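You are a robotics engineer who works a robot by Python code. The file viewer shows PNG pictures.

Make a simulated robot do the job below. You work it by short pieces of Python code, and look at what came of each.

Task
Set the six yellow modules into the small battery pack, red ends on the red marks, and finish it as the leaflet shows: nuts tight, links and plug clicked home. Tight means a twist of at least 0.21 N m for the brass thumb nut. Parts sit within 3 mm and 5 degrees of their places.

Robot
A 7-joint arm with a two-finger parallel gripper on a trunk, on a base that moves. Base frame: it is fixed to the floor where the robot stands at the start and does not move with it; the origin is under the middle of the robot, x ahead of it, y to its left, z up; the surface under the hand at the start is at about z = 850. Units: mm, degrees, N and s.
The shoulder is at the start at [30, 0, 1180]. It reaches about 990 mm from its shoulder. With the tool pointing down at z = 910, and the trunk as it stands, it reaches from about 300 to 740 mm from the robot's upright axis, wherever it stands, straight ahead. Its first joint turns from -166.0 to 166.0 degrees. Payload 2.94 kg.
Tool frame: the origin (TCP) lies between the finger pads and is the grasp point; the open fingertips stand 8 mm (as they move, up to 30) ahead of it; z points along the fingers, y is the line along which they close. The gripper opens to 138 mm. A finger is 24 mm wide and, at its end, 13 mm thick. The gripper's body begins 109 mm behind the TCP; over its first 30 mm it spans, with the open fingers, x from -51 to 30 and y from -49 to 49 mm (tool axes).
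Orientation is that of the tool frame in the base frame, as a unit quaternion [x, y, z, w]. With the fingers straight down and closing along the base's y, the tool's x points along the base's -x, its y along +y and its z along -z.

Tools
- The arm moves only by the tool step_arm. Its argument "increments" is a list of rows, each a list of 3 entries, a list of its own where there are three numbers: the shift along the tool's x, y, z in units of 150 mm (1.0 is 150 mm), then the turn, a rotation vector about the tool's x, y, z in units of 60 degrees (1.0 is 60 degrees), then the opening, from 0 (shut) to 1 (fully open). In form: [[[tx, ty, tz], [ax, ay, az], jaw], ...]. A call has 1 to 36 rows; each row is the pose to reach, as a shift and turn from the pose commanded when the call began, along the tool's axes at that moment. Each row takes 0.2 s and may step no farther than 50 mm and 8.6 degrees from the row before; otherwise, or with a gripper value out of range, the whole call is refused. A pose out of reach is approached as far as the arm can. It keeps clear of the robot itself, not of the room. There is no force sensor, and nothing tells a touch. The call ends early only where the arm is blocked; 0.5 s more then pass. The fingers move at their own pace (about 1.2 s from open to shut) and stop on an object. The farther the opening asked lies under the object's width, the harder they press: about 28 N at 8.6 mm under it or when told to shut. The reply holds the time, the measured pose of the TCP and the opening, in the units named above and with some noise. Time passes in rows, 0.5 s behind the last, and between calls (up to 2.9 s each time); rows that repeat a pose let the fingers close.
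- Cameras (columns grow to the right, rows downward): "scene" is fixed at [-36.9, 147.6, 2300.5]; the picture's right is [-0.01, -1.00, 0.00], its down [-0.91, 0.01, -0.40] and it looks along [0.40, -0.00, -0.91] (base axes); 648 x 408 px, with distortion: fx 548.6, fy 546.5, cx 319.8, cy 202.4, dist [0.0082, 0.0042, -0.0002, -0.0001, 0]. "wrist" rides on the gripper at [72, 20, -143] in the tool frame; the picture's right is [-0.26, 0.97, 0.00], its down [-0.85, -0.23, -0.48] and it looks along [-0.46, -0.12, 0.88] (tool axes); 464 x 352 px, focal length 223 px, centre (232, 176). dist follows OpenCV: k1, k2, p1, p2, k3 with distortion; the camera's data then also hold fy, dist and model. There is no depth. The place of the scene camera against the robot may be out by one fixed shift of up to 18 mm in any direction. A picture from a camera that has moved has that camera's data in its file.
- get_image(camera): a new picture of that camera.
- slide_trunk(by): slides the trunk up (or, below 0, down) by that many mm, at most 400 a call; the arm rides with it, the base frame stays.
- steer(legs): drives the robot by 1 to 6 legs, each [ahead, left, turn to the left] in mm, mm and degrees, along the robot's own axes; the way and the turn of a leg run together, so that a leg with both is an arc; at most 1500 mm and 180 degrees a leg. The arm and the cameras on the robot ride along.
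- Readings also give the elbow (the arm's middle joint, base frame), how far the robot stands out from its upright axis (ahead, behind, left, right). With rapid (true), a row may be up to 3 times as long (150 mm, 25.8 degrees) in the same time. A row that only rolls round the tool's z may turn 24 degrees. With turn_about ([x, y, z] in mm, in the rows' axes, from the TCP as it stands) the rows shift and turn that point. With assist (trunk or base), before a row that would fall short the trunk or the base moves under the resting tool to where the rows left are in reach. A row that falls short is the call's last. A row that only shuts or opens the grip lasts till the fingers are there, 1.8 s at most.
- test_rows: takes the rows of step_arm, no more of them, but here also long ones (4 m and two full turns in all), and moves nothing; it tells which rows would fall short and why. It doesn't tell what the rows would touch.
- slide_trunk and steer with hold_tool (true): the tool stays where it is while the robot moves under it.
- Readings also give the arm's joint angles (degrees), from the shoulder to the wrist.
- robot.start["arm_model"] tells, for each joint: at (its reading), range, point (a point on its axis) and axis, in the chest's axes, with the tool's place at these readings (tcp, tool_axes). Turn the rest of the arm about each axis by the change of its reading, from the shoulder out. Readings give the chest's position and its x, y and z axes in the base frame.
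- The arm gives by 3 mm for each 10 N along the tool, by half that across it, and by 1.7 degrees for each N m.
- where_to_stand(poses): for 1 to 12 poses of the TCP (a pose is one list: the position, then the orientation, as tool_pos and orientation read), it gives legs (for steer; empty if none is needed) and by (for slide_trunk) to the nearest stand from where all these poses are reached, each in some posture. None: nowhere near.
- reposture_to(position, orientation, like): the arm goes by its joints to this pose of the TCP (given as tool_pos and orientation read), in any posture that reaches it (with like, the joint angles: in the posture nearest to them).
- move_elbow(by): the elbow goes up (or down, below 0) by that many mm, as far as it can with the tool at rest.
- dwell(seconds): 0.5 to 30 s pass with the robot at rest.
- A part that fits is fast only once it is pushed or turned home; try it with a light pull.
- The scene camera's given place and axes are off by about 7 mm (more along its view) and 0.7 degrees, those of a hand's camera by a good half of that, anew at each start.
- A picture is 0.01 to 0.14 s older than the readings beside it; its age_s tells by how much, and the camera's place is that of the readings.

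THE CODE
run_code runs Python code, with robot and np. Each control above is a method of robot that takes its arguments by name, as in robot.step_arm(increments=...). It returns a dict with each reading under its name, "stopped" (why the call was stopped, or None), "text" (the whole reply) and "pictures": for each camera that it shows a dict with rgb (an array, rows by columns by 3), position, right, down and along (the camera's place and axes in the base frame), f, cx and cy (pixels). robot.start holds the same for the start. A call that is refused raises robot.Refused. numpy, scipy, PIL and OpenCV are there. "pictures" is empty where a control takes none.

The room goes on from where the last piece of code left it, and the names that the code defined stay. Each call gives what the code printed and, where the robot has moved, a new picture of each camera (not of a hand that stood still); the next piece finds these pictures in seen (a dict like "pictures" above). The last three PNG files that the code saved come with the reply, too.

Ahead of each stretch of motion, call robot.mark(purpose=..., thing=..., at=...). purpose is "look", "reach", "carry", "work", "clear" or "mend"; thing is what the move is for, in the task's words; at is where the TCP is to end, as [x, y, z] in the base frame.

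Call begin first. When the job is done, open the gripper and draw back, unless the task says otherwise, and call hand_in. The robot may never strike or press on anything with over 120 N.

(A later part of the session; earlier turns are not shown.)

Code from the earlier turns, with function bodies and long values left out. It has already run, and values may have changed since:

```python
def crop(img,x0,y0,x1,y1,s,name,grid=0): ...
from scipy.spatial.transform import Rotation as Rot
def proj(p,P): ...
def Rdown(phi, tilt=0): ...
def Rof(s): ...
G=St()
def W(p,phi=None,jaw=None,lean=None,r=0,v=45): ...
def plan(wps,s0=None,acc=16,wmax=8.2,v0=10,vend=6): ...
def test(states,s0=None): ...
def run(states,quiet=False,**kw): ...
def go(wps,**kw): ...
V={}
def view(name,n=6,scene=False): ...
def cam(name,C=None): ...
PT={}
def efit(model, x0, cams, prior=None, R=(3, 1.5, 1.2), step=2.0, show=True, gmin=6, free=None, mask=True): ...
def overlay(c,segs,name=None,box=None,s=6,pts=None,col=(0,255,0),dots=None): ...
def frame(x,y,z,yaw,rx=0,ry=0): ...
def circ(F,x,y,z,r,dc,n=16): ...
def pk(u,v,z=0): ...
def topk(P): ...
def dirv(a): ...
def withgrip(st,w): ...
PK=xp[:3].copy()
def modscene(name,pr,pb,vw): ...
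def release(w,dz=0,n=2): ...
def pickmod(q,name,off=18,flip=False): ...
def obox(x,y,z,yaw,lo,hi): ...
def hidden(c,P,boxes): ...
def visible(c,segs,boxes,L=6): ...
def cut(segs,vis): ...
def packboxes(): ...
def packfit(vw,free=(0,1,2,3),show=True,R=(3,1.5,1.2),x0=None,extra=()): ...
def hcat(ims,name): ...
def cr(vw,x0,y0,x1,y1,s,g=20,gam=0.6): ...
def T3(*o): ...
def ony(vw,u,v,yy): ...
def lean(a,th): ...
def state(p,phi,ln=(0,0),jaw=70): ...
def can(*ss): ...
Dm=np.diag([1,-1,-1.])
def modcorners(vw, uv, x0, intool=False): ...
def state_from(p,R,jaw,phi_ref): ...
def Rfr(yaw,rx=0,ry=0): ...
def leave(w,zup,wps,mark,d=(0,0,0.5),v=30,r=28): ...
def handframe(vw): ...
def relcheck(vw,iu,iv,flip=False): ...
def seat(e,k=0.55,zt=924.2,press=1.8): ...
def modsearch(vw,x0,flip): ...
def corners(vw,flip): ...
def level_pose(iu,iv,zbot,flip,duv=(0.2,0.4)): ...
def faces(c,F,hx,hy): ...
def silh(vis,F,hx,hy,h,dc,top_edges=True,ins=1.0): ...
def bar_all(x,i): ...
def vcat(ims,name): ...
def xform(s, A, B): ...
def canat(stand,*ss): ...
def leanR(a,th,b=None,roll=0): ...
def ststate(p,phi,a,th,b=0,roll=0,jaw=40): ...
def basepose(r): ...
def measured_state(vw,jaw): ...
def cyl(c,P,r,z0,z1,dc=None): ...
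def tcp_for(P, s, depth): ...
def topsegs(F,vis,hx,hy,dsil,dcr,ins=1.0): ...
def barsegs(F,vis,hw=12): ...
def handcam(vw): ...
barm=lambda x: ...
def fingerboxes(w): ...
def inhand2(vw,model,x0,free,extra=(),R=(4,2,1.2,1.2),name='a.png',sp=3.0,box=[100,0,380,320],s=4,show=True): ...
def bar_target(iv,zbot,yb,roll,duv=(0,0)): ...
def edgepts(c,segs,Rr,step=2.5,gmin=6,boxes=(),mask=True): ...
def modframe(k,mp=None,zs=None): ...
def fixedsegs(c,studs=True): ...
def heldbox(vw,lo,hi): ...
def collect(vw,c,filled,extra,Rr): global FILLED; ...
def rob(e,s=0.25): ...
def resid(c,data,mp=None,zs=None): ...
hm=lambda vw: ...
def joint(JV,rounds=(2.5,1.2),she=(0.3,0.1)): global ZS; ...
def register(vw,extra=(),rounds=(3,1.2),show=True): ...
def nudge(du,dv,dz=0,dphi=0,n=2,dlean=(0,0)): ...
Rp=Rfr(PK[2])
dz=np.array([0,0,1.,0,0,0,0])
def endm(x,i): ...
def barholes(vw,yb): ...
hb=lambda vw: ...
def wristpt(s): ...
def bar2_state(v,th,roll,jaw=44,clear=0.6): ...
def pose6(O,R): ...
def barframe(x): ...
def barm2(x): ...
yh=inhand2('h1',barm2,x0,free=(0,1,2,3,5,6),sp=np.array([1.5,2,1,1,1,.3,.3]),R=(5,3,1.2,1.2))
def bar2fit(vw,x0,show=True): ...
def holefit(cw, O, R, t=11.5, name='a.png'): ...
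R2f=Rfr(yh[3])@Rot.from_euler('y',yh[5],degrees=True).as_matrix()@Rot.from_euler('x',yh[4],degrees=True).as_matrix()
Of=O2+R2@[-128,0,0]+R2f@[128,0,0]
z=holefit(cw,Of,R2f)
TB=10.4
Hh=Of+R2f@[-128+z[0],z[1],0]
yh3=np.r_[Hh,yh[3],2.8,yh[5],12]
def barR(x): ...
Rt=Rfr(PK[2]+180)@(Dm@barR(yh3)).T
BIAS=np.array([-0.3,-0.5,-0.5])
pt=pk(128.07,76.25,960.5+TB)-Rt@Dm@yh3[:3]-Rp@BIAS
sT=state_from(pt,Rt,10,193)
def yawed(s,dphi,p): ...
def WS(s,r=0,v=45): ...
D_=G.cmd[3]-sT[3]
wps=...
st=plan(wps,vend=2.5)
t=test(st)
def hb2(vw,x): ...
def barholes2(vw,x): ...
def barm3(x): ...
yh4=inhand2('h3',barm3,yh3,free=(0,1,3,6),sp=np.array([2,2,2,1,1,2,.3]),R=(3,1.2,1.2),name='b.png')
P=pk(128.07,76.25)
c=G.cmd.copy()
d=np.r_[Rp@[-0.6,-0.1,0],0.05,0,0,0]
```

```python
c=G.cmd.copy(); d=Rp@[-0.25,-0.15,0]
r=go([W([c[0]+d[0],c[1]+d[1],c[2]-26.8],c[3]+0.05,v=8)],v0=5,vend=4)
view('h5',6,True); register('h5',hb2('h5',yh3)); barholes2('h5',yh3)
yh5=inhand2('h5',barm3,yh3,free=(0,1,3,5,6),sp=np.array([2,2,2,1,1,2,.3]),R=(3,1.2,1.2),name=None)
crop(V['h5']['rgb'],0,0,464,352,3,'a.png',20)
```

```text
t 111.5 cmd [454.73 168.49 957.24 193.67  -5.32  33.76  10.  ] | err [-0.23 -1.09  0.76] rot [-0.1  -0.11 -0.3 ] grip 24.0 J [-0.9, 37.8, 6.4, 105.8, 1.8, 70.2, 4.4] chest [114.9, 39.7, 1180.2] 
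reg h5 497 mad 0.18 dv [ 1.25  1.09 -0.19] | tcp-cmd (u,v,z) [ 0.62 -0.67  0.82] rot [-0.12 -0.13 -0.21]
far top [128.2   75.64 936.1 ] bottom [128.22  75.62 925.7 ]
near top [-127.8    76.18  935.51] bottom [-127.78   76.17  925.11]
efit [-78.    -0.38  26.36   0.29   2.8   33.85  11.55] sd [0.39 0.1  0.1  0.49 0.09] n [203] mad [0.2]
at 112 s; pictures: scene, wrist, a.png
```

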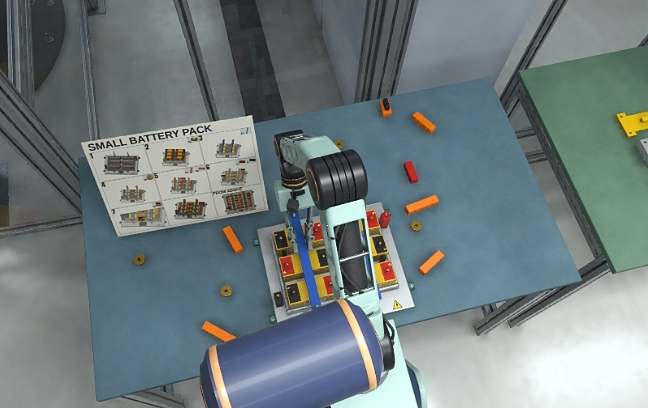

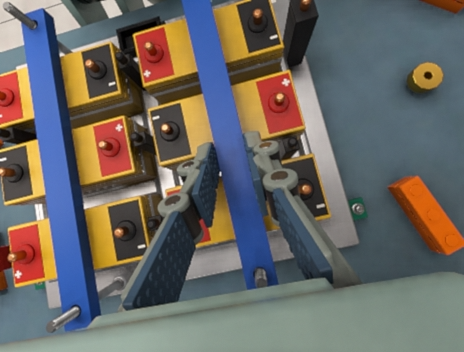

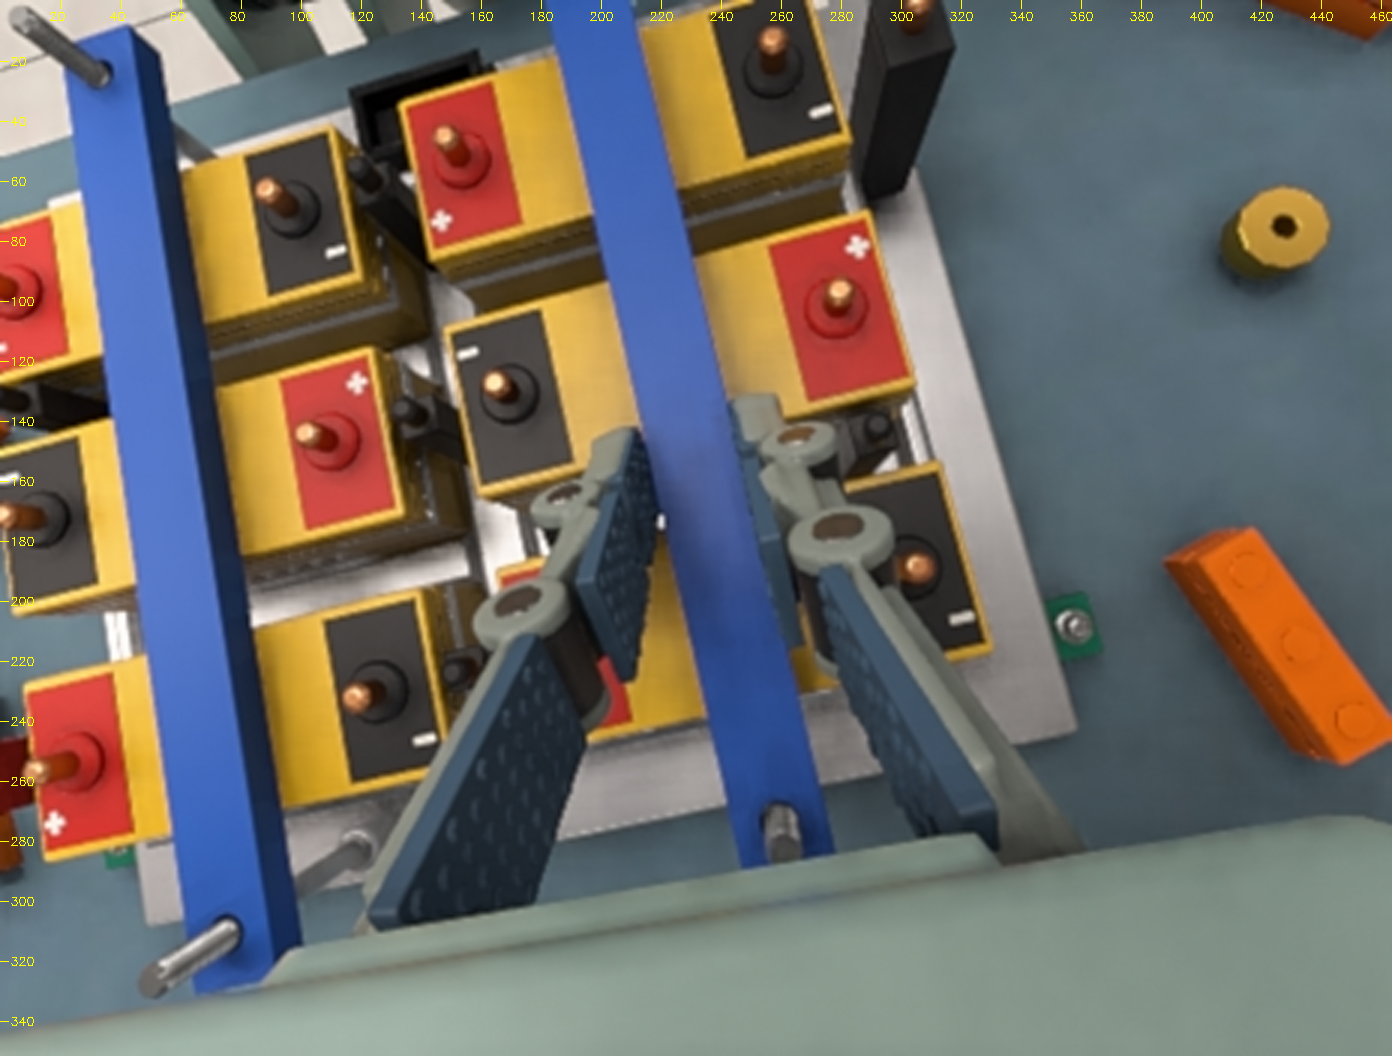

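```python
BRS=np.array([190,150,50.])
def poly(F,x,y,z,r,n,dc,ph=0):
    t=np.radians(ph)+(np.arange(n+1)-.5)*2*np.pi/n; rr=r/np.cos(np.pi/n)
    P=[F(x+rr*np.cos(a),y+rr*np.sin(a),z) for a in t]
    return [(P[i]+(P[i+1]-P[i])*.15,P[i]+(P[i+1]-P[i])*.85,dc) for i in range(n)]
def nutsegs(c,x,y,z,r,ph,h,rh=4.2,vis=None):
    F=frame(x,y,z,0); top=poly(F,0,0,0,r,12,None,ph); bot=poly(F,0,0,-h,r,12,None,ph); e=c['position']-[x,y,z]
    if vis is None: vis=[e@dirv(ph+30*i)>r+1 for i in range(12)]
    s=[(top[i][0],top[i][1],np.array([1,.8,.2]) if vis[i] else np.array([1,.3,-1.])) for i in range(12)]
    s+=[(bot[i][0],bot[i][1],np.array([1,.3,-1.])) for i in range(12) if vis[i]]
    return s+circ(F,0,0,0,rh,-np.array([1,.8,.3]),10),vis
def nutfit(vws,P,zt=863,free=(0,1,2,3,4,5,6),ph=None,show=True,R=(3,1.5,1.2),dims=(15,14,4.2)):
    cs=[cam(v) for v in vws]; best=None
    for p0 in((0,10,20) if ph is None else [ph]):
        vis=[nutsegs(c,P[0],P[1],zt,15,p0,14)[1] for c in cs]
        md=lambda x,i:nutsegs(cs[i],*x,vis=vis[i])[0]
        x=efit(md,[P[0],P[1],zt,dims[0],p0,dims[1],dims[2]],cs,R=R,free=free,step=1.0,show=False)
        sc=np.mean(np.concatenate([np.minimum(np.abs(e),0.5) for e in [np.array([np.min([abs((q[2:4]-proj(cs[i],md(x,i)[int(q[0])][0]+(md(x,i)[int(q[0])][1]-md(x,i)[int(q[0])][0])*q[1])[0])@q[4:6])]) for q in G.D[i][::2]]) for i in range(len(cs))]]))
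        if best is None or sc<best[0]: best=(sc,x,[overlay(cs[i],md(x,i),s=9) for i in range(len(cs))])
    if show: print('nut',best[1],'pk',topk(best[1][:3]),'score %.3f'%best[0])
    G.ims=best[2]; return best[1]
NUT={}
NUT[1]=nutfit(['h5','h4','h3','w1'],PT['nut1']); i1=G.ims[:2]
NUT[2]=nutfit(['a0','b0','w1'],PT['nut2']); i2=G.ims[:2]
NUT[3]=nutfit(['d0','a1','c1'],[794.3,59]); i3=G.ims[:1]
NUT[4]=nutfit(['e3','g7','g2','e2'],[530.5,-150.4]); i4=G.ims[:2]
hcat(i1+i2,'a.png'); hcat(i3+i4,'b.png')
```

```text
nut [349.37 368.09 864.1   14.45  14.87   9.68   4.03] pk [ -9.78 293.42 864.1 ] score 0.246
nut [438.91 605.86 861.37  14.78  11.09   9.17   4.05] pk [131.25 504.75 861.37] score 0.312
nut [793.54  57.9  863.9   14.68   4.68   0.36   3.95] pk [ 352.67 -109.25  863.9 ] score 0.248
nut [ 531.03 -151.16  863.69   14.59   11.67    9.14    3.54] pk [  49.66 -253.48  863.69] score 0.198
at 112 s; pictures: b.png
```

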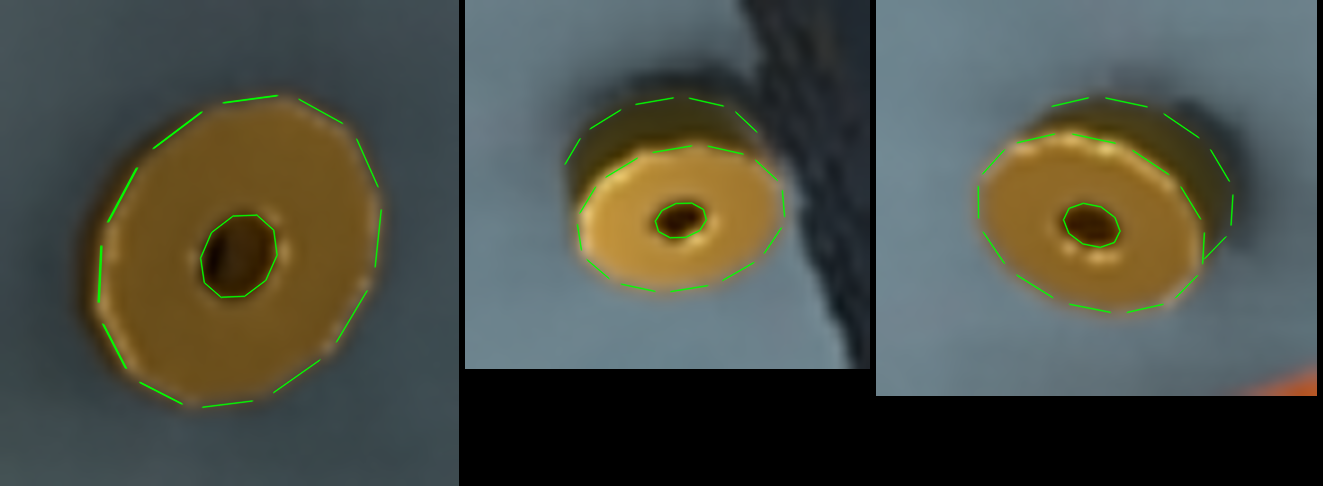

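```python
ZT=848.6; ZN=863.8
n=NUT[2]; phi=281.0
g=np.array([n[0],n[1],880.4])
st=leave(42,1000,[W(pk(70,230,995),225,50,lean(13,14),r=60),W(g+[0,-15,75],phi-4,52,(0,0),r=35),W(g+[0,0,36],phi,v=20)],('blue bar','reach','brass thumb nut',g),d=(0,0,0.8),v=25,r=20)
run(st); view('n0',5,True)
n=nutfit(['n0'],n,ZN,free=(0,1,3,4,6),dims=(14.8,15,4.1)); hcat(G.ims,'a.png')
```

```text
15 rows: every row is in reach
t 115.8 cmd [438.91 605.86 916.4  281.     0.     0.    52.  ] | err [-0.61  0.64 -0.7 ] rot [-0.23 -0.1   0.12] grip 51.8 J [-38.0, 59.3, 24.4, 65.7, -24.6, 60.0, -25.5] chest [114.8, 39.6, 1179.6] 
nut [437.73 606.32 863.8   14.63  10.42  15.     3.99] pk [130.2  505.47 863.8 ] score 0.093
at 116 s; pictures: scene, wrist, a.png
```

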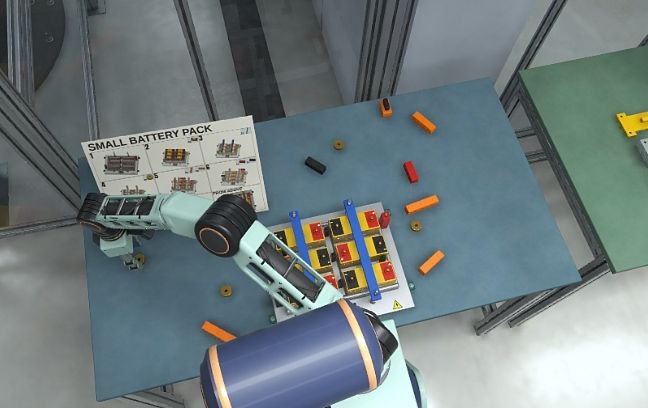

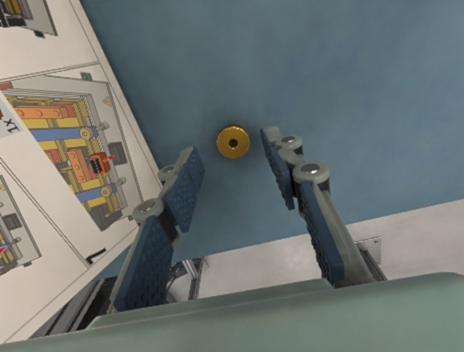

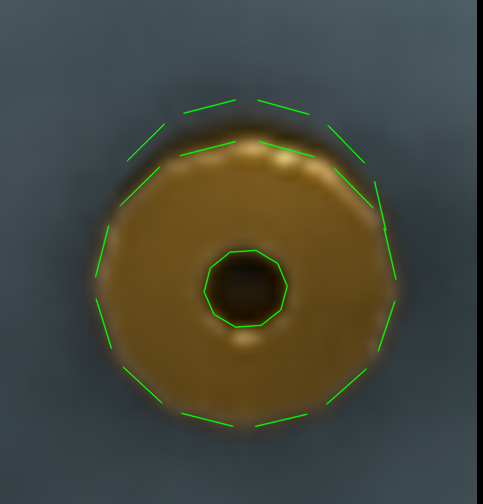

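```python
g=np.array([438.1,606.2,880.4])-Rp@BIAS*[1,1,0]
run(withgrip(plan([W(g,280.6,46,v=16)],vend=3),18)); view('n1',6)
def nutinhand(vw,zt,ph=0,free=(0,1,3,4,6),name='a.png',x0=(0,0)):
    c=handcam(vw); vis=nutsegs(c,0,0,zt,15,ph,14)[1]
    md=lambda x:nutsegs(c,*x,vis=vis)[0][:12]+nutsegs(c,*x,vis=vis)[0][-10:]
    return inhand2(vw,md,[*x0,zt,14.7,ph,15,4.0],free=free,R=(3,1.5,1.2),name=name,box=[185,110,280,200],s=9,sp=5)
a,Rh=handframe('n1'); print(a)
yn=nutinhand('n1',ZN-880.1)
crop(V['n0']['rgb'],0,40,170,270,6,'b.png')
```

```text
t 117.4 cmd [438.28 606.75 880.4  280.6    0.     0.    18.  ] | err [ 0.52 -1.25  0.6 ] rot [-0.22 -0.26 -0.05] grip 27.5 J [-38.6, 62.4, 23.4, 65.7, -25.2, 56.8, -24.6] chest [114.9, 39.7, 1179.6] 
[439.12 604.98 878.27]
efit [ -2.46  -0.02 -16.3   14.75   5.05  15.     4.21] sd [0.06 0.09 0.07 2.24 0.08] n [28] mad [0.09]
at 117 s; pictures: scene, wrist, a.png, b.png
```

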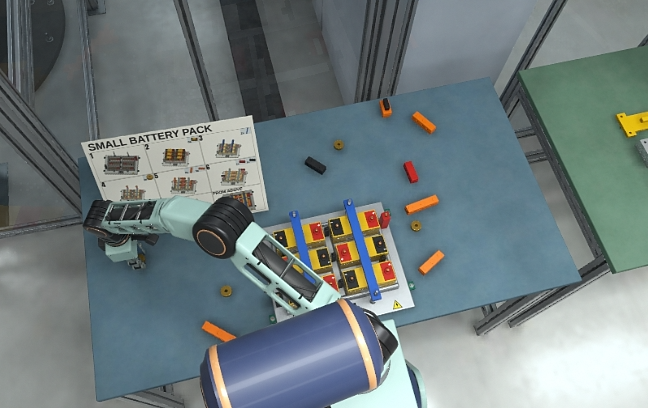

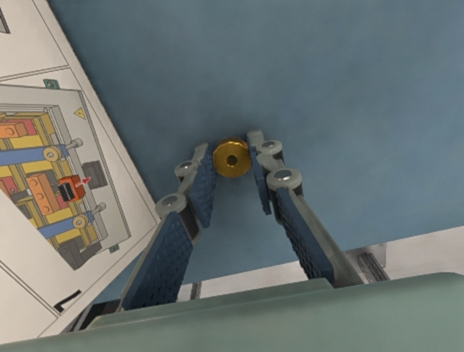

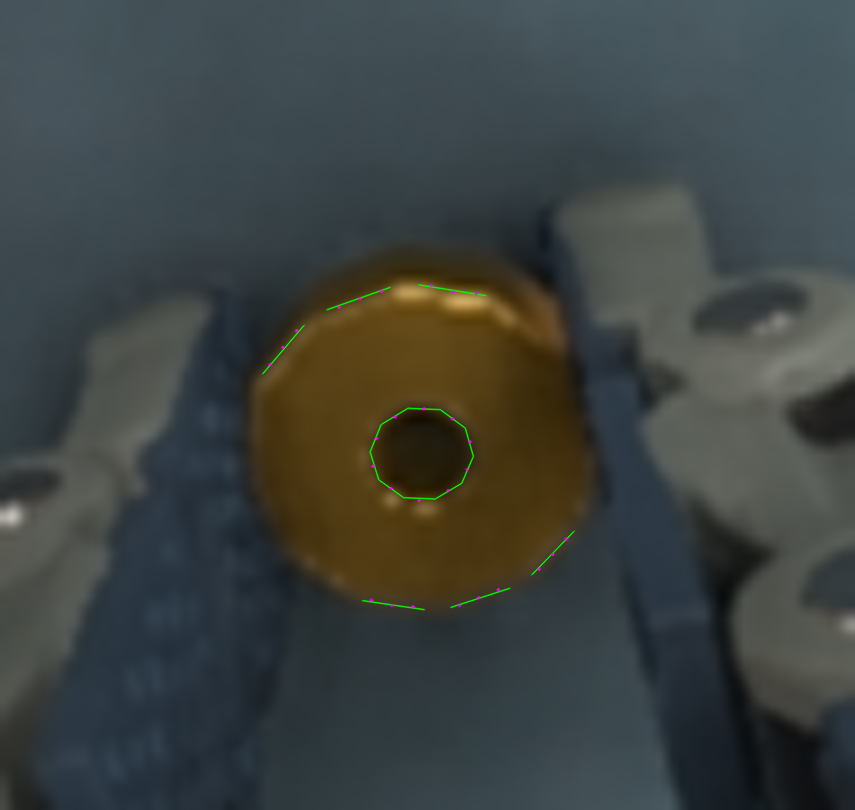

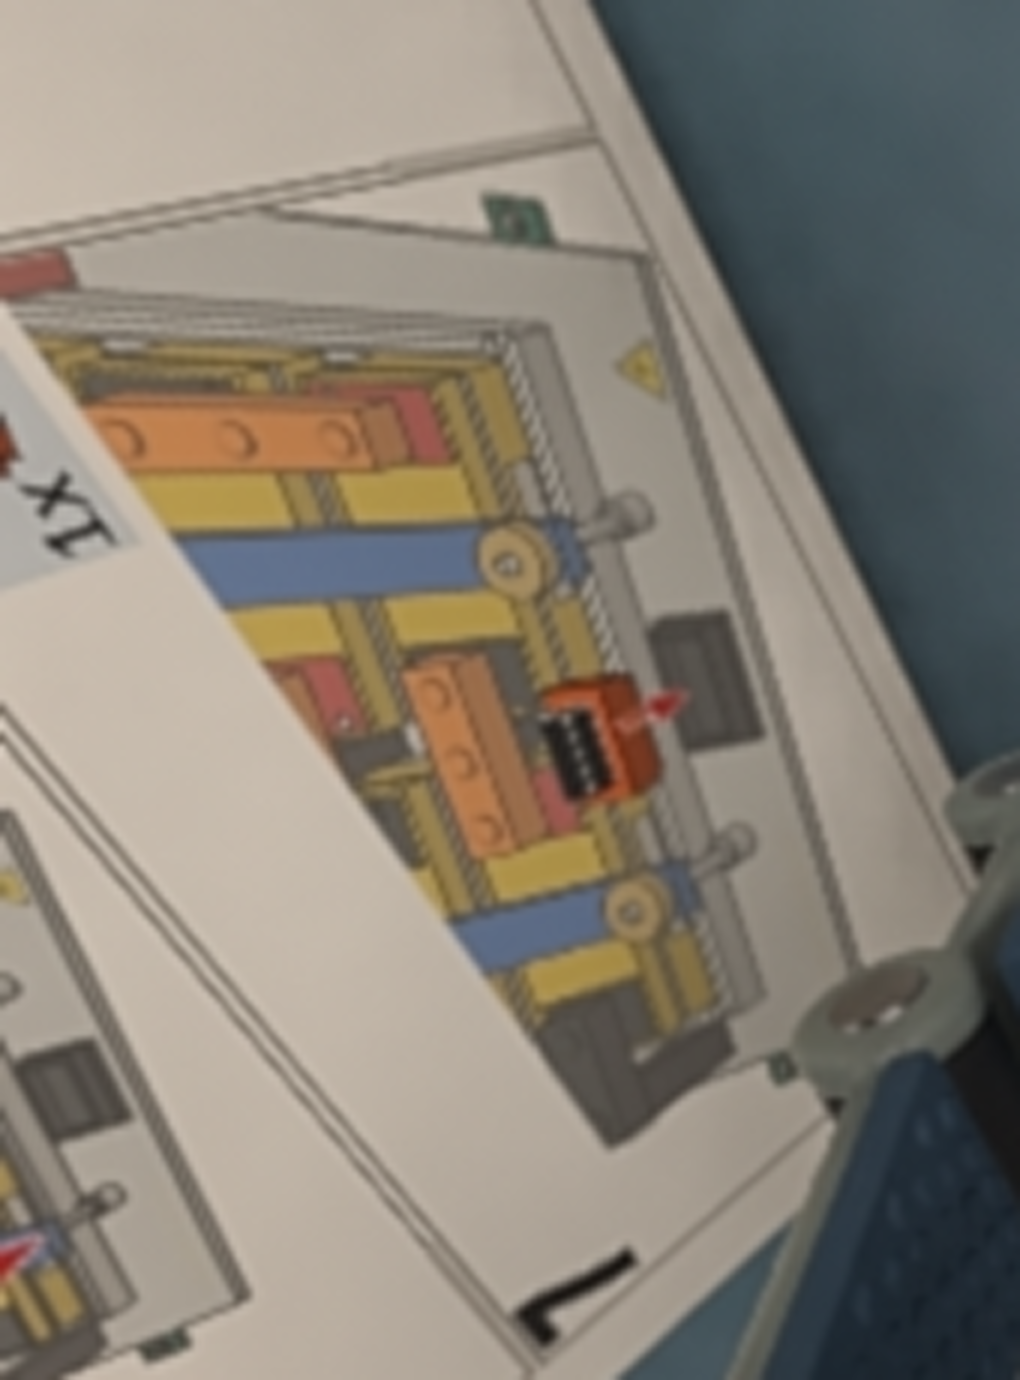

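```python
SP={'FL':(128.07,76.24),'FR':(128.2,-75.86),'NR':(-128.06,-75.8),'NL':(-127.8,76.35)}
def nutpose(stud,phi,zbot,yn,jaw=18,h=15.2):
    p=pk(*SP[stud],zbot+h)-Rdown(phi)@Dm@np.array(yn[:3])-Rp@BIAS; return state(p,phi,jaw=jaw)
yn0=[-2.3,0,-16.0]
sT=nutpose('FL',356,960.5,yn0)
robot.mark(purpose='carry',thing='brass thumb nut',at=sT[:3].tolist())
c=G.cmd[:3]
st=plan([W(c+[0,-5,70],r=45),W(pk(125,200,1012),335,r=50),W(sT[:3]+[0,0,15],356,r=10),WS(sT,v=5)],vend=2.5); t=test(st); assert 'every row' in t['text']
r=run(st); print(r.get("joints allow a turn about the tool's z of")); view('n2',6)
BARS=lambda:[obox(*pk(0,v),PK[2],[-143,-13.5,923],[143,13.5,937]) for v in(76,-76)]
register('n2',BARS()+[heldbox('n2',[-19,-16,-33],[14,16,-14])])
yn=nutinhand('n2',-16.0,x0=(-2.3,0))
a,Rh=handframe('n2'); print('nut top centre',topk(a+Rh@yn[:3]))
c=cam('n2'); P=pk(*SP['FL']); overlay(c,circ(frame(P[0],P[1],0,0),0,0,957.5,3.3,None)+cyl(c,P,4,936,957),'b.png',s=9,box=[185,90,280,200])
```

```text
15 rows: every row is in reach
t 120.7 cmd [535.27 188.14 992.2  356.     0.     0.    18.  ] | err [2.03 0.56 1.2 ] rot [-0.   -0.11 -0.13] grip 27.5 J [31.1, 27.9, 47.3, 118.1, -28.7, 45.9, -130.7] chest [115.1, 39.8, 1179.9] 
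[360.0, -70.0]
reg n2 252 mad 0.19 dv [0.15 0.17 0.33] | tcp-cmd (u,v,z) [ 1.53 -1.49  0.69] rot [-0.1  -0.15 -0.13]
efit [ -2.34  -0.32 -16.    13.99   3.98  15.     4.49] sd [0.07 0.11 0.08 2.71 0.1 ] n [28] mad [0.18]
nut top centre [129.81  74.94 976.89]
at 121 s; pictures: scene, wrist, a.png, b.png
```

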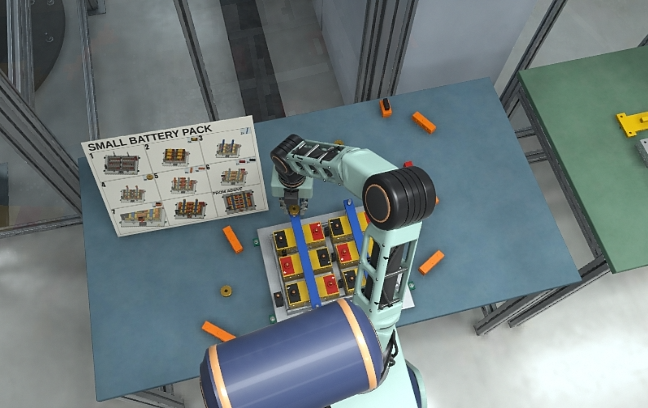

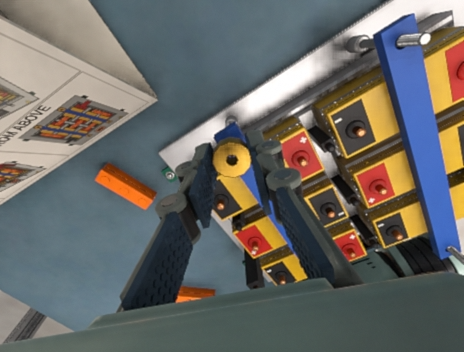

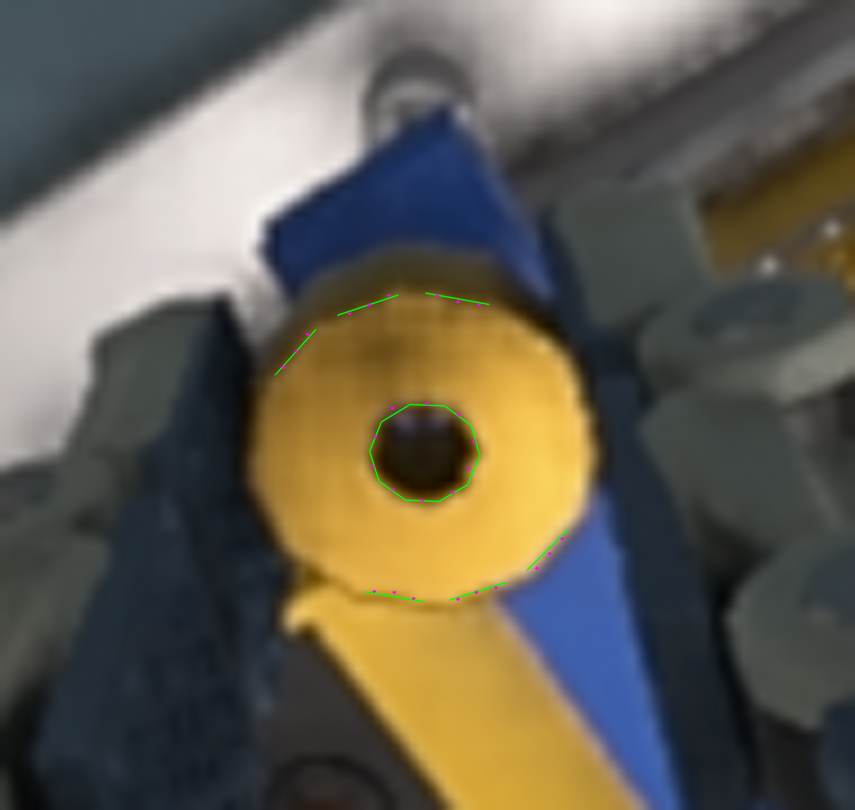

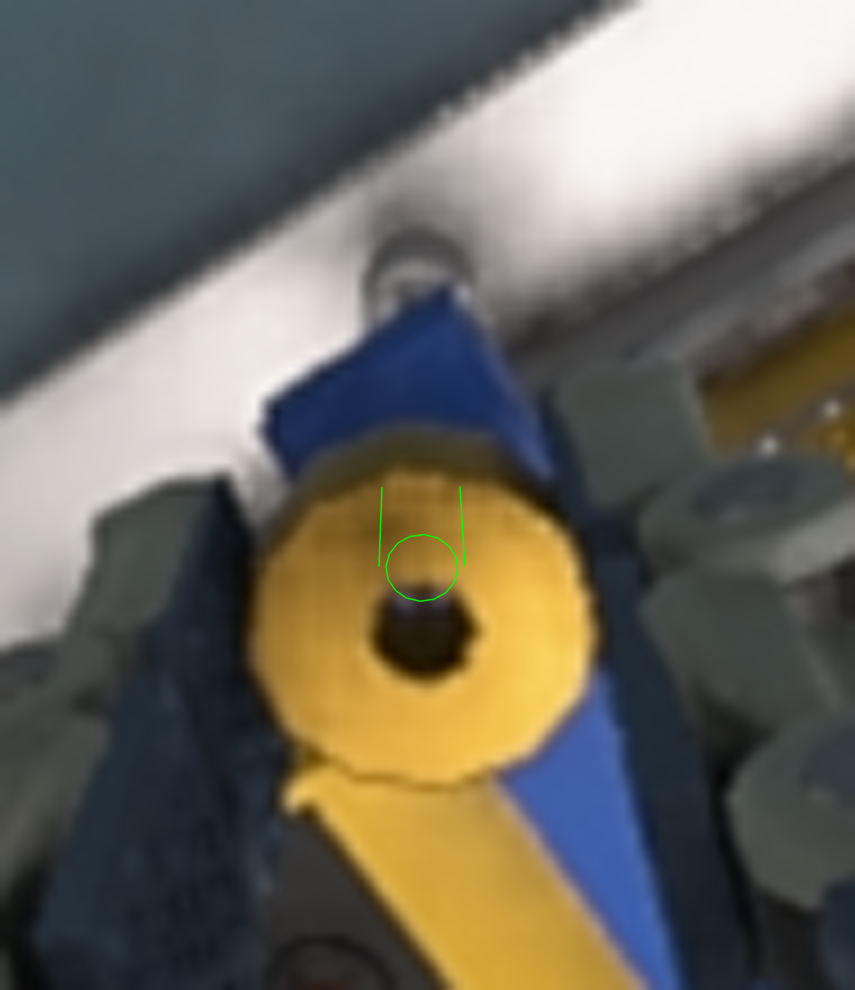

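```python
nudge(0,0,-2.0,n=2); view('n3',5); register('n3',BARS()+[heldbox('n3',[-19,-16,-33],[14,16,-14])])
a,Rh=handframe('n3'); print('nut top centre',topk(a+Rh@[-2.35,-0.15,-16]),SP['FL'])
```

```text
t 121.4 cmd [535.27 188.14 990.2  356.     0.     0.    18.  ] | err [ 0.63 -1.44  1.4 ] rot [-0.   -0.11 -0.13] grip 27.5 J [31.0, 28.0, 47.1, 118.2, -28.9, 45.6, -130.5] chest [115.0, 39.7, 1179.9] 
reg n3 251 mad 0.19 dv [ 0.44 -0.19 -0.74] | tcp-cmd (u,v,z) [ 1.28 -1.55  1.07] rot [-0.07 -0.23 -0.15]
nut top centre [129.62  75.05 975.26] (128.07, 76.24)
at 121 s; pictures: scene, wrist
```

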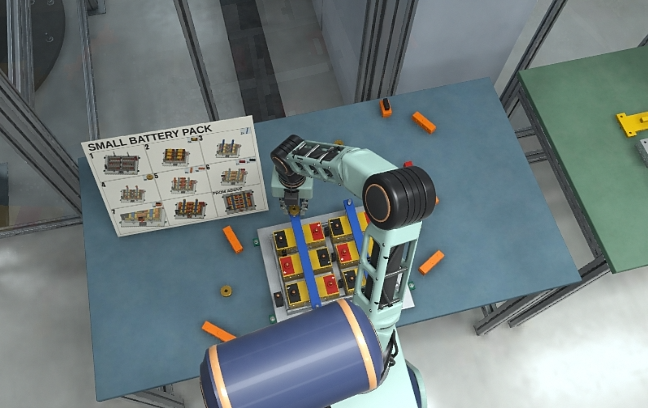

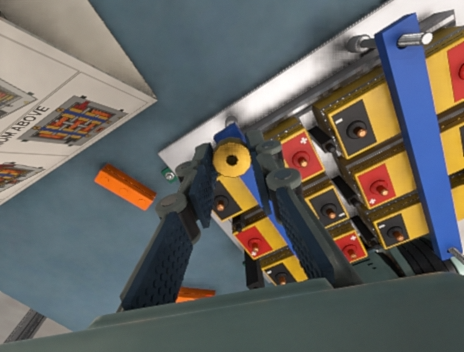

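```python
nudge(-1.3,1.0,-1.2,n=2); view('n4',5); register('n4',BARS()+[heldbox('n4',[-19,-16,-33],[14,16,-14])])
a,Rh=handframe('n4'); print('nut top centre',topk(a+Rh@[-2.35,-0.15,-16]),SP['FL'])
c=cam('n4'); P=pk(*SP['FL']); overlay(c,circ(frame(P[0],P[1],0,0),0,0,957.5,3.3,None)+cyl(c,P,4,936,957),'b.png',s=9,box=[185,90,280,200])
```

```text
t 122.1 cmd [533.77 188.82 989.   356.     0.     0.    18.  ] | err [-0.77  1.28  1.7 ] rot [-0.12 -0.23 -0.24] grip 27.5 J [30.5, 28.1, 47.0, 118.5, -29.1, 45.2, -129.9] chest [114.9, 39.7, 1179.9] 
reg n4 250 mad 0.19 dv [ 0.37 -0.64  0.51] | tcp-cmd (u,v,z) [ 1.26  0.1  -0.02] rot [-0.09 -0.25 -0.2 ]
nut top centre [128.31  77.69 972.97] (128.07, 76.24)
at 122 s; pictures: scene, wrist, b.png
```

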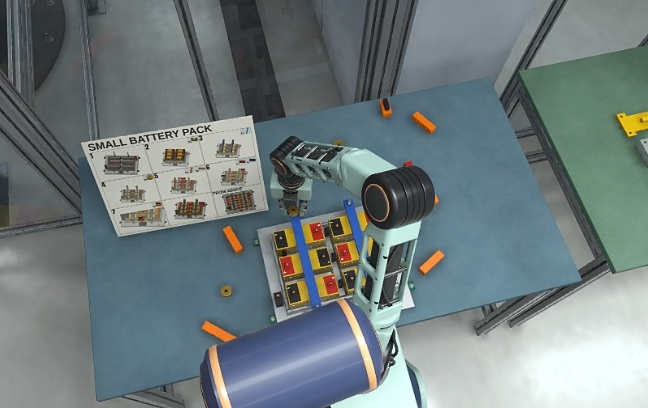

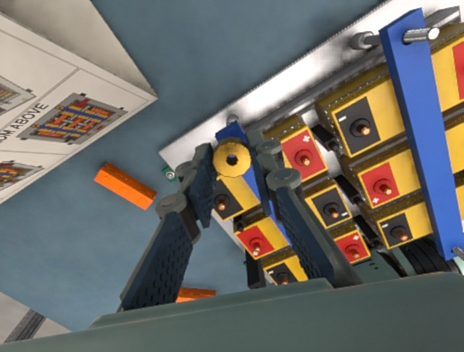

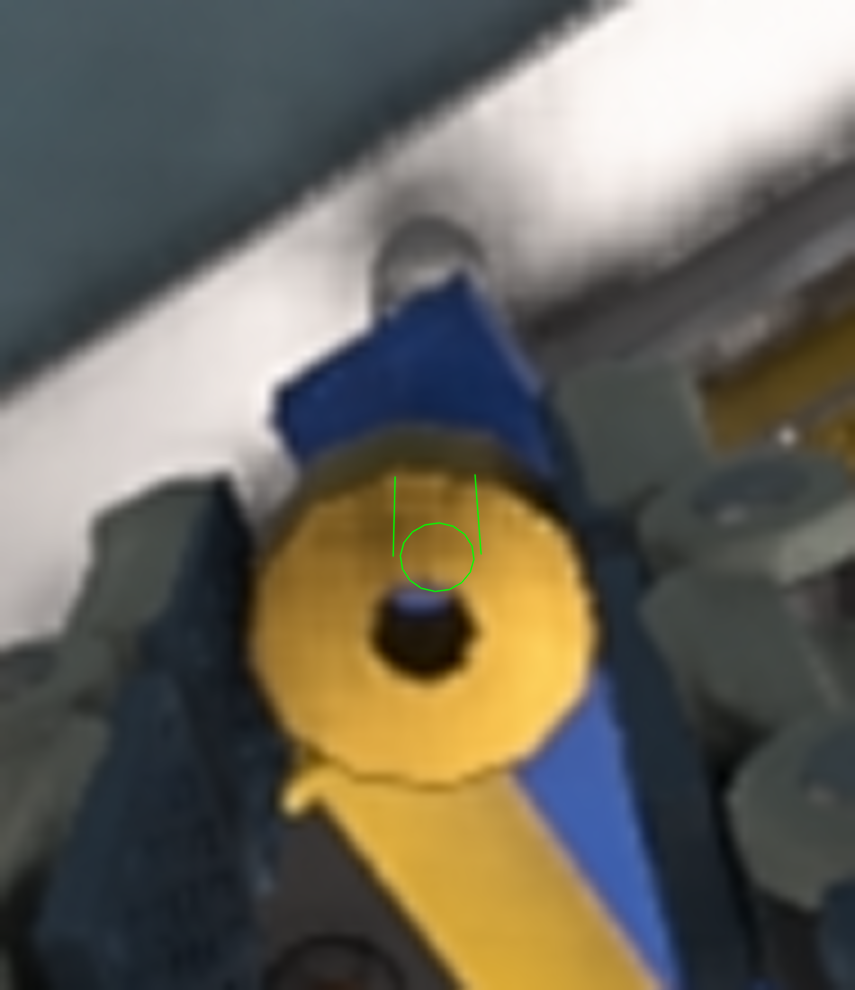

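```python
robot.mark(purpose='work',thing='brass thumb nut',at=[533.8,188.3,968])
c=G.cmd.copy(); d=np.r_[Rp@[-0.1,-0.5,0],0,0,0,0]
run([c+d,c+d-dz*0.8,c+d-dz*2.2,c+d-dz*4.0])
def nutcheck(vw,n=4,fit=True):
    view(vw,n); e=register(vw,BARS()+[heldbox(vw,[-19,-16,-33],[16,16,-12])])
    return e
nutcheck('n5'); yn=nutinhand('n5',-16.0,x0=(-2.3,0))
a,Rh=handframe('n5'); print('nut top centre',topk(a+Rh@[-2.35,-0.15,-16]),SP['FL'])
```

```text
t 123.3 cmd [533.79 188.31 985.   356.     0.     0.    18.  ] | err [-0.99  1.09  1.  ] rot [-0.12 -0.11 -0.24] grip 27.5 J [30.2, 28.5, 46.5, 118.8, -29.7, 44.6, -129.5] chest [115.0, 39.7, 1179.9] 
reg n5 242 mad 0.19 dv [ 0.31  0.54 -0.18] | tcp-cmd (u,v,z) [ 0.93 -0.12 -0.49] rot [-0.07 -0.24 -0.27]
efit [ -2.41  -0.29 -16.    14.01   3.61  15.     4.4 ] sd [0.07 0.11 0.08 2.7  0.09] n [28] mad [0.17]
nut top centre [127.87  76.98 968.5 ] (128.07, 76.24)
at 123 s; pictures: scene, wrist, a.png
```

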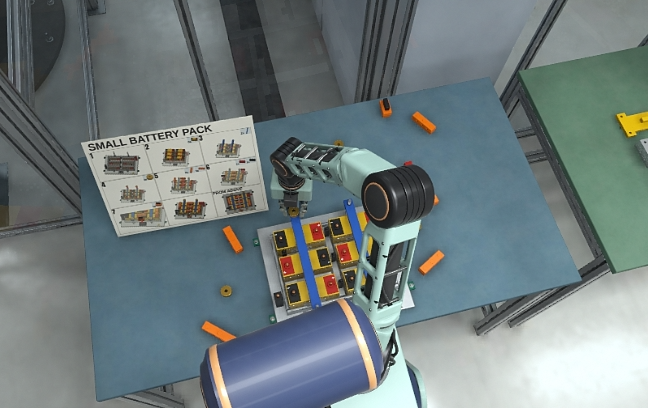

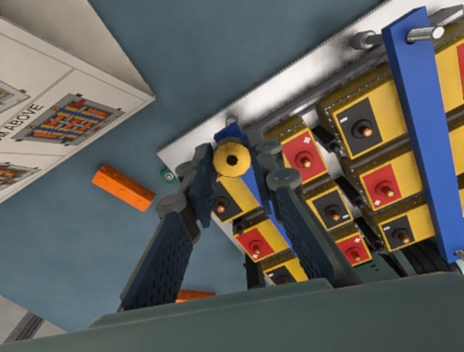

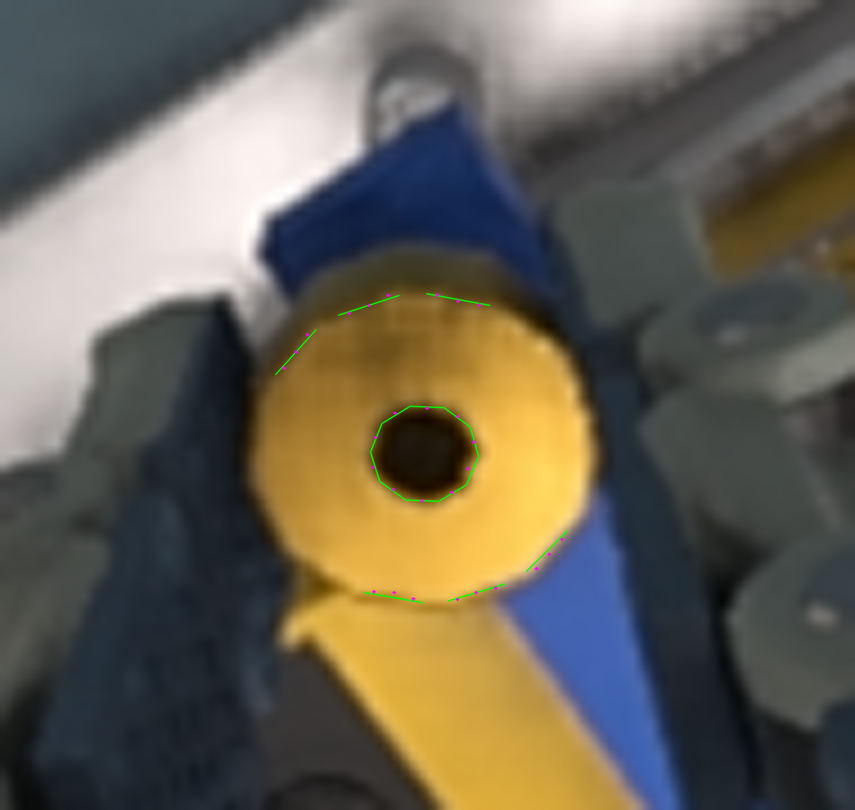

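```python
import inspect
names=['W','WS','plan','test','can','run','go','torows','withgrip','grip','nudge','leave','state','state_from','ststate','lean','Rof','Rdown','Rfr','dirv','tcp_for','yawed','wristpt','view','cam','proj','onz','T3','crop','cr','hcat','vcat','tiles','overlay','orthoF','efit','frame','rect','circ','cyl','faces','silh','topsegs','visible','cut','obox','register','BARS','heldbox','handframe','Dm','handcam','inhand2','modframe','nutfit','nutinhand','nutpose','nutcheck','canat','basepose','xform','measured_state','pk','topk']
view('n5b',6,True)
a=cr('n5b',0,0,464,352,2,50,0.8); b=cr('n5b',170,90,300,220,6,20,0.8)
hcat([a,b],'a.png')
crop(V['Sn5b']['rgb'],180,60,480,330,3,'b.png',0)
```

```text
at 123 s; pictures: a.png, b.png
```

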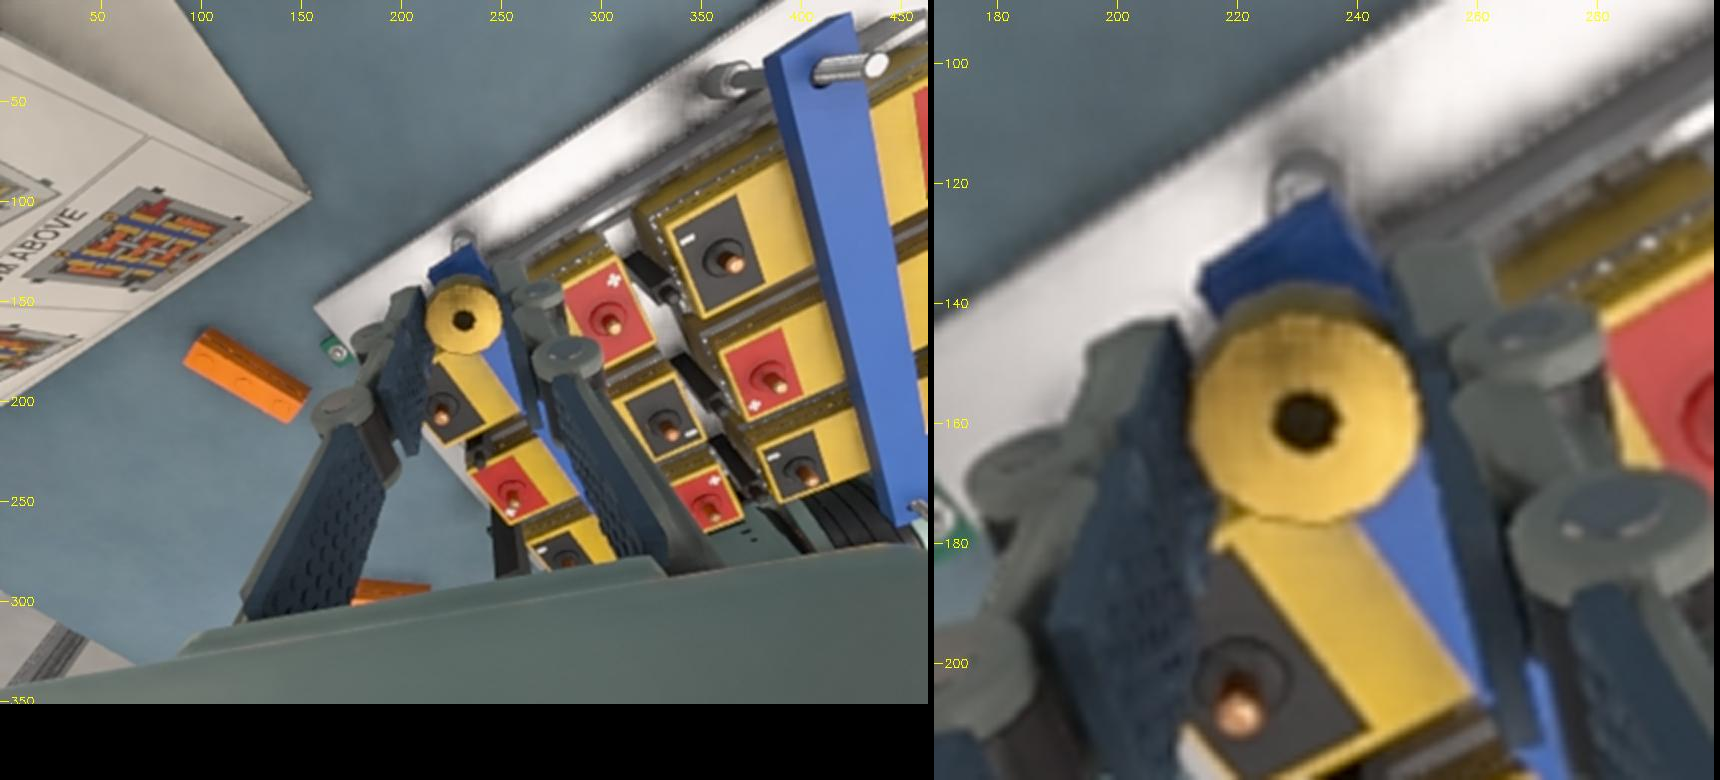

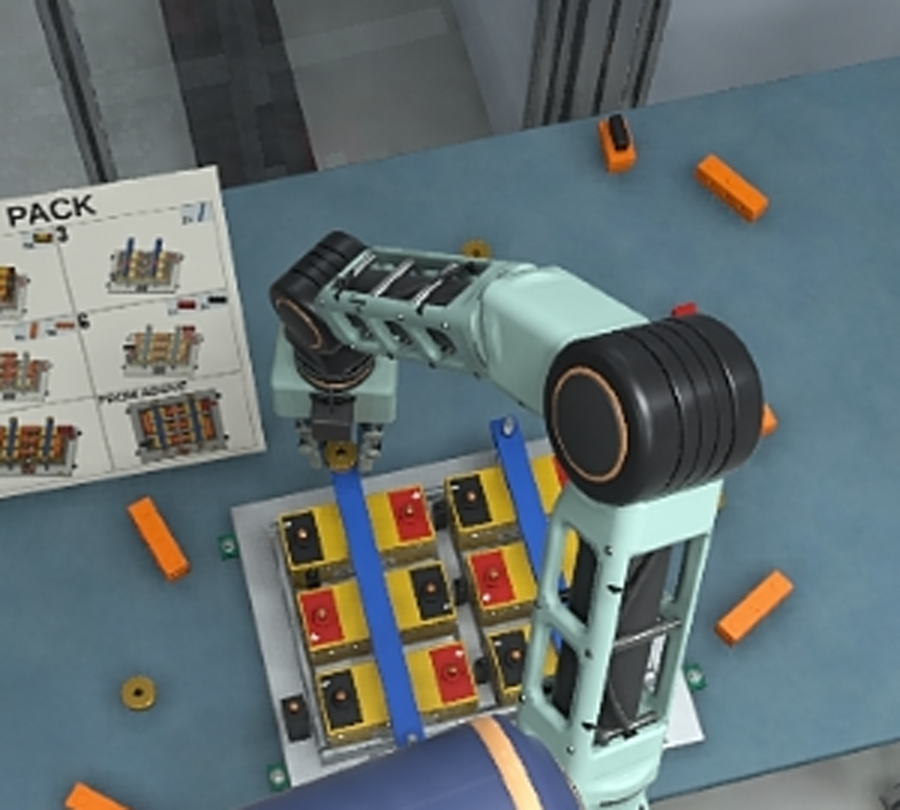

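```python
robot.mark(purpose='work',thing='brass thumb nut',at=[533.8,188.3,981.0])
nudge(0,0,-4,n=3)
e=nutcheck('n6',6)
x=nutinhand('n6',-16,x0=(-2.35,-0.15),free=(0,1,2,4,6))
```

```text
t 124.1 cmd [533.79 188.31 981.   356.     0.     0.    18.  ] | err [-0.19  0.79  1.9 ] rot [-0.12 -0.11 -0.24] grip 27.5 J [29.9, 28.9, 46.1, 118.9, -30.1, 44.2, -129.1] chest [115.0, 39.7, 1179.9] 
reg n6 234 mad 0.14 dv [ 0.44 -1.01  0.15] | tcp-cmd (u,v,z) [ 0.72 -0.04 -0.11] rot [-0.06 -0.21 -0.16]
efit [ -5.55   0.51 -23.01  14.7    3.82  15.     4.57] sd [0.4  0.16 0.91 2.74 0.13] n [26] mad [0.22]
at 124 s; pictures: scene, wrist, a.png
```

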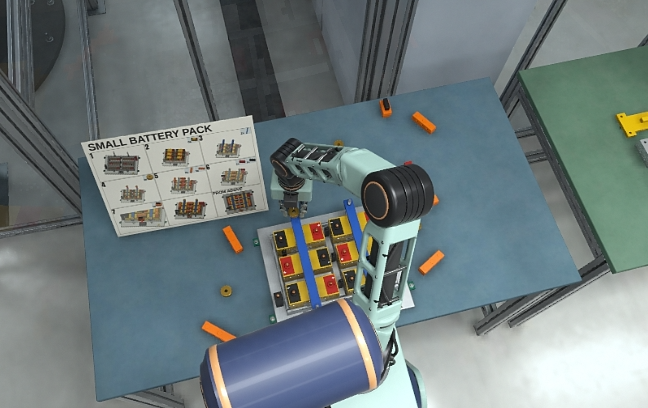

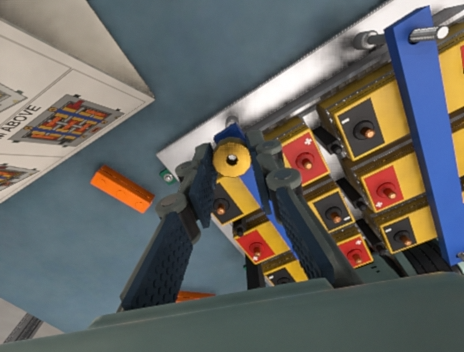

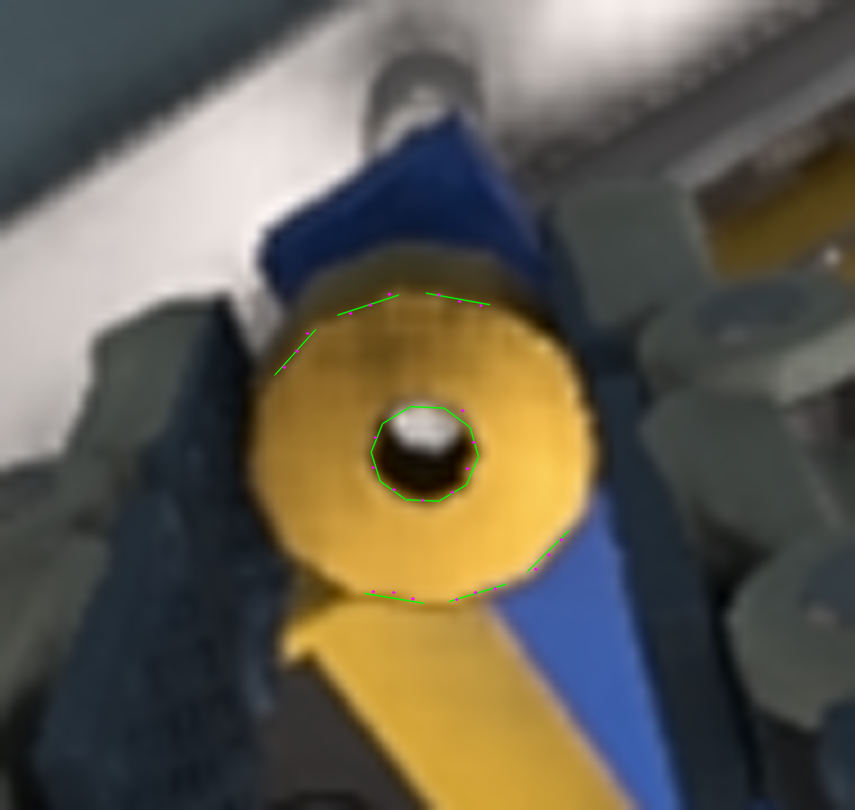

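```python
for v in('n5','n5b','n6'):
    register(v,BARS()+[heldbox(v,[-19,-16,-33],[16,16,-12])]); print(V[v]['tp']-V[v]['cmd'][:3])
    nutinhand(v,-16,x0=(-2.35,-0.15),free=(0,1,3,4,6),name=None)
print(G.last['tool_pos'])
for i in range(4): 
    r=robot.get_image(camera='wrist'); print({k:r[k] for k in r if k in('tool_pos','t','grip_width')})
```

```text
reg n5 242 mad 0.19 dv [ 0.31  0.54 -0.17] | tcp-cmd (u,v,z) [ 0.92 -0.11 -0.48] rot [-0.07 -0.24 -0.27]
[-0.99  1.09  1.  ]
efit [ -2.41  -0.29 -16.    14.01   3.62  15.     4.4 ] sd [0.07 0.11 0.08 2.7  0.09] n [28] mad [0.17]
reg n5b 243 mad 0.19 dv [ 0.31  0.54 -0.19] | tcp-cmd (u,v,z) [ 0.92 -0.12 -0.5 ] rot [-0.07 -0.24 -0.27]
[-0.99  1.09  1.  ]
efit [ -2.41  -0.29 -16.    14.01   3.63  15.     4.41] sd [0.07 0.11 0.08 2.73 0.09] n [28] mad [0.18]
reg n6 235 mad 0.14 dv [ 0.44 -1.01  0.16] | tcp-cmd (u,v,z) [ 0.73 -0.04 -0.1 ] rot [-0.06 -0.21 -0.16]
[-0.19  0.79  1.9 ]
efit [ -2.42  -0.3  -16.    14.01   3.21  15.     4.38] sd [0.08 0.12 0.08 2.76 0.12] n [26] mad [0.18]
[533.6, 189.1, 982.9]
{}
{}
{}
{}
at 124 s; pictures: none, as the robot has not moved
```

```python
nudge(0,0,-2.5,n=2)
e=nutcheck('n7',6)
x=nutinhand('n7',-16,x0=(-2.35,-0.15),free=(0,1,3,4,6))
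```

```text
t 124.7 cmd [533.79 188.31 978.5  356.     0.     0.    18.  ] | err [-0.09 -0.61  1.3 ] rot [-0.12 -0.11 -0.24] grip 27.5 J [29.8, 29.2, 45.8, 119.0, -30.4, 43.8, -129.0] chest [115.0, 39.7, 1179.9] 
reg n7 225 mad 0.15 dv [ 0.31 -1.68  0.26] | tcp-cmd (u,v,z) [ 0.69 -1.14 -0.16] rot [-0.03 -0.18 -0.19]
efit [ -2.51  -0.31 -16.    14.08   3.85  15.     4.26] sd [0.08 0.12 0.08 2.59 0.13] n [25] mad [0.14]
at 125 s; pictures: scene, wrist, a.png
```

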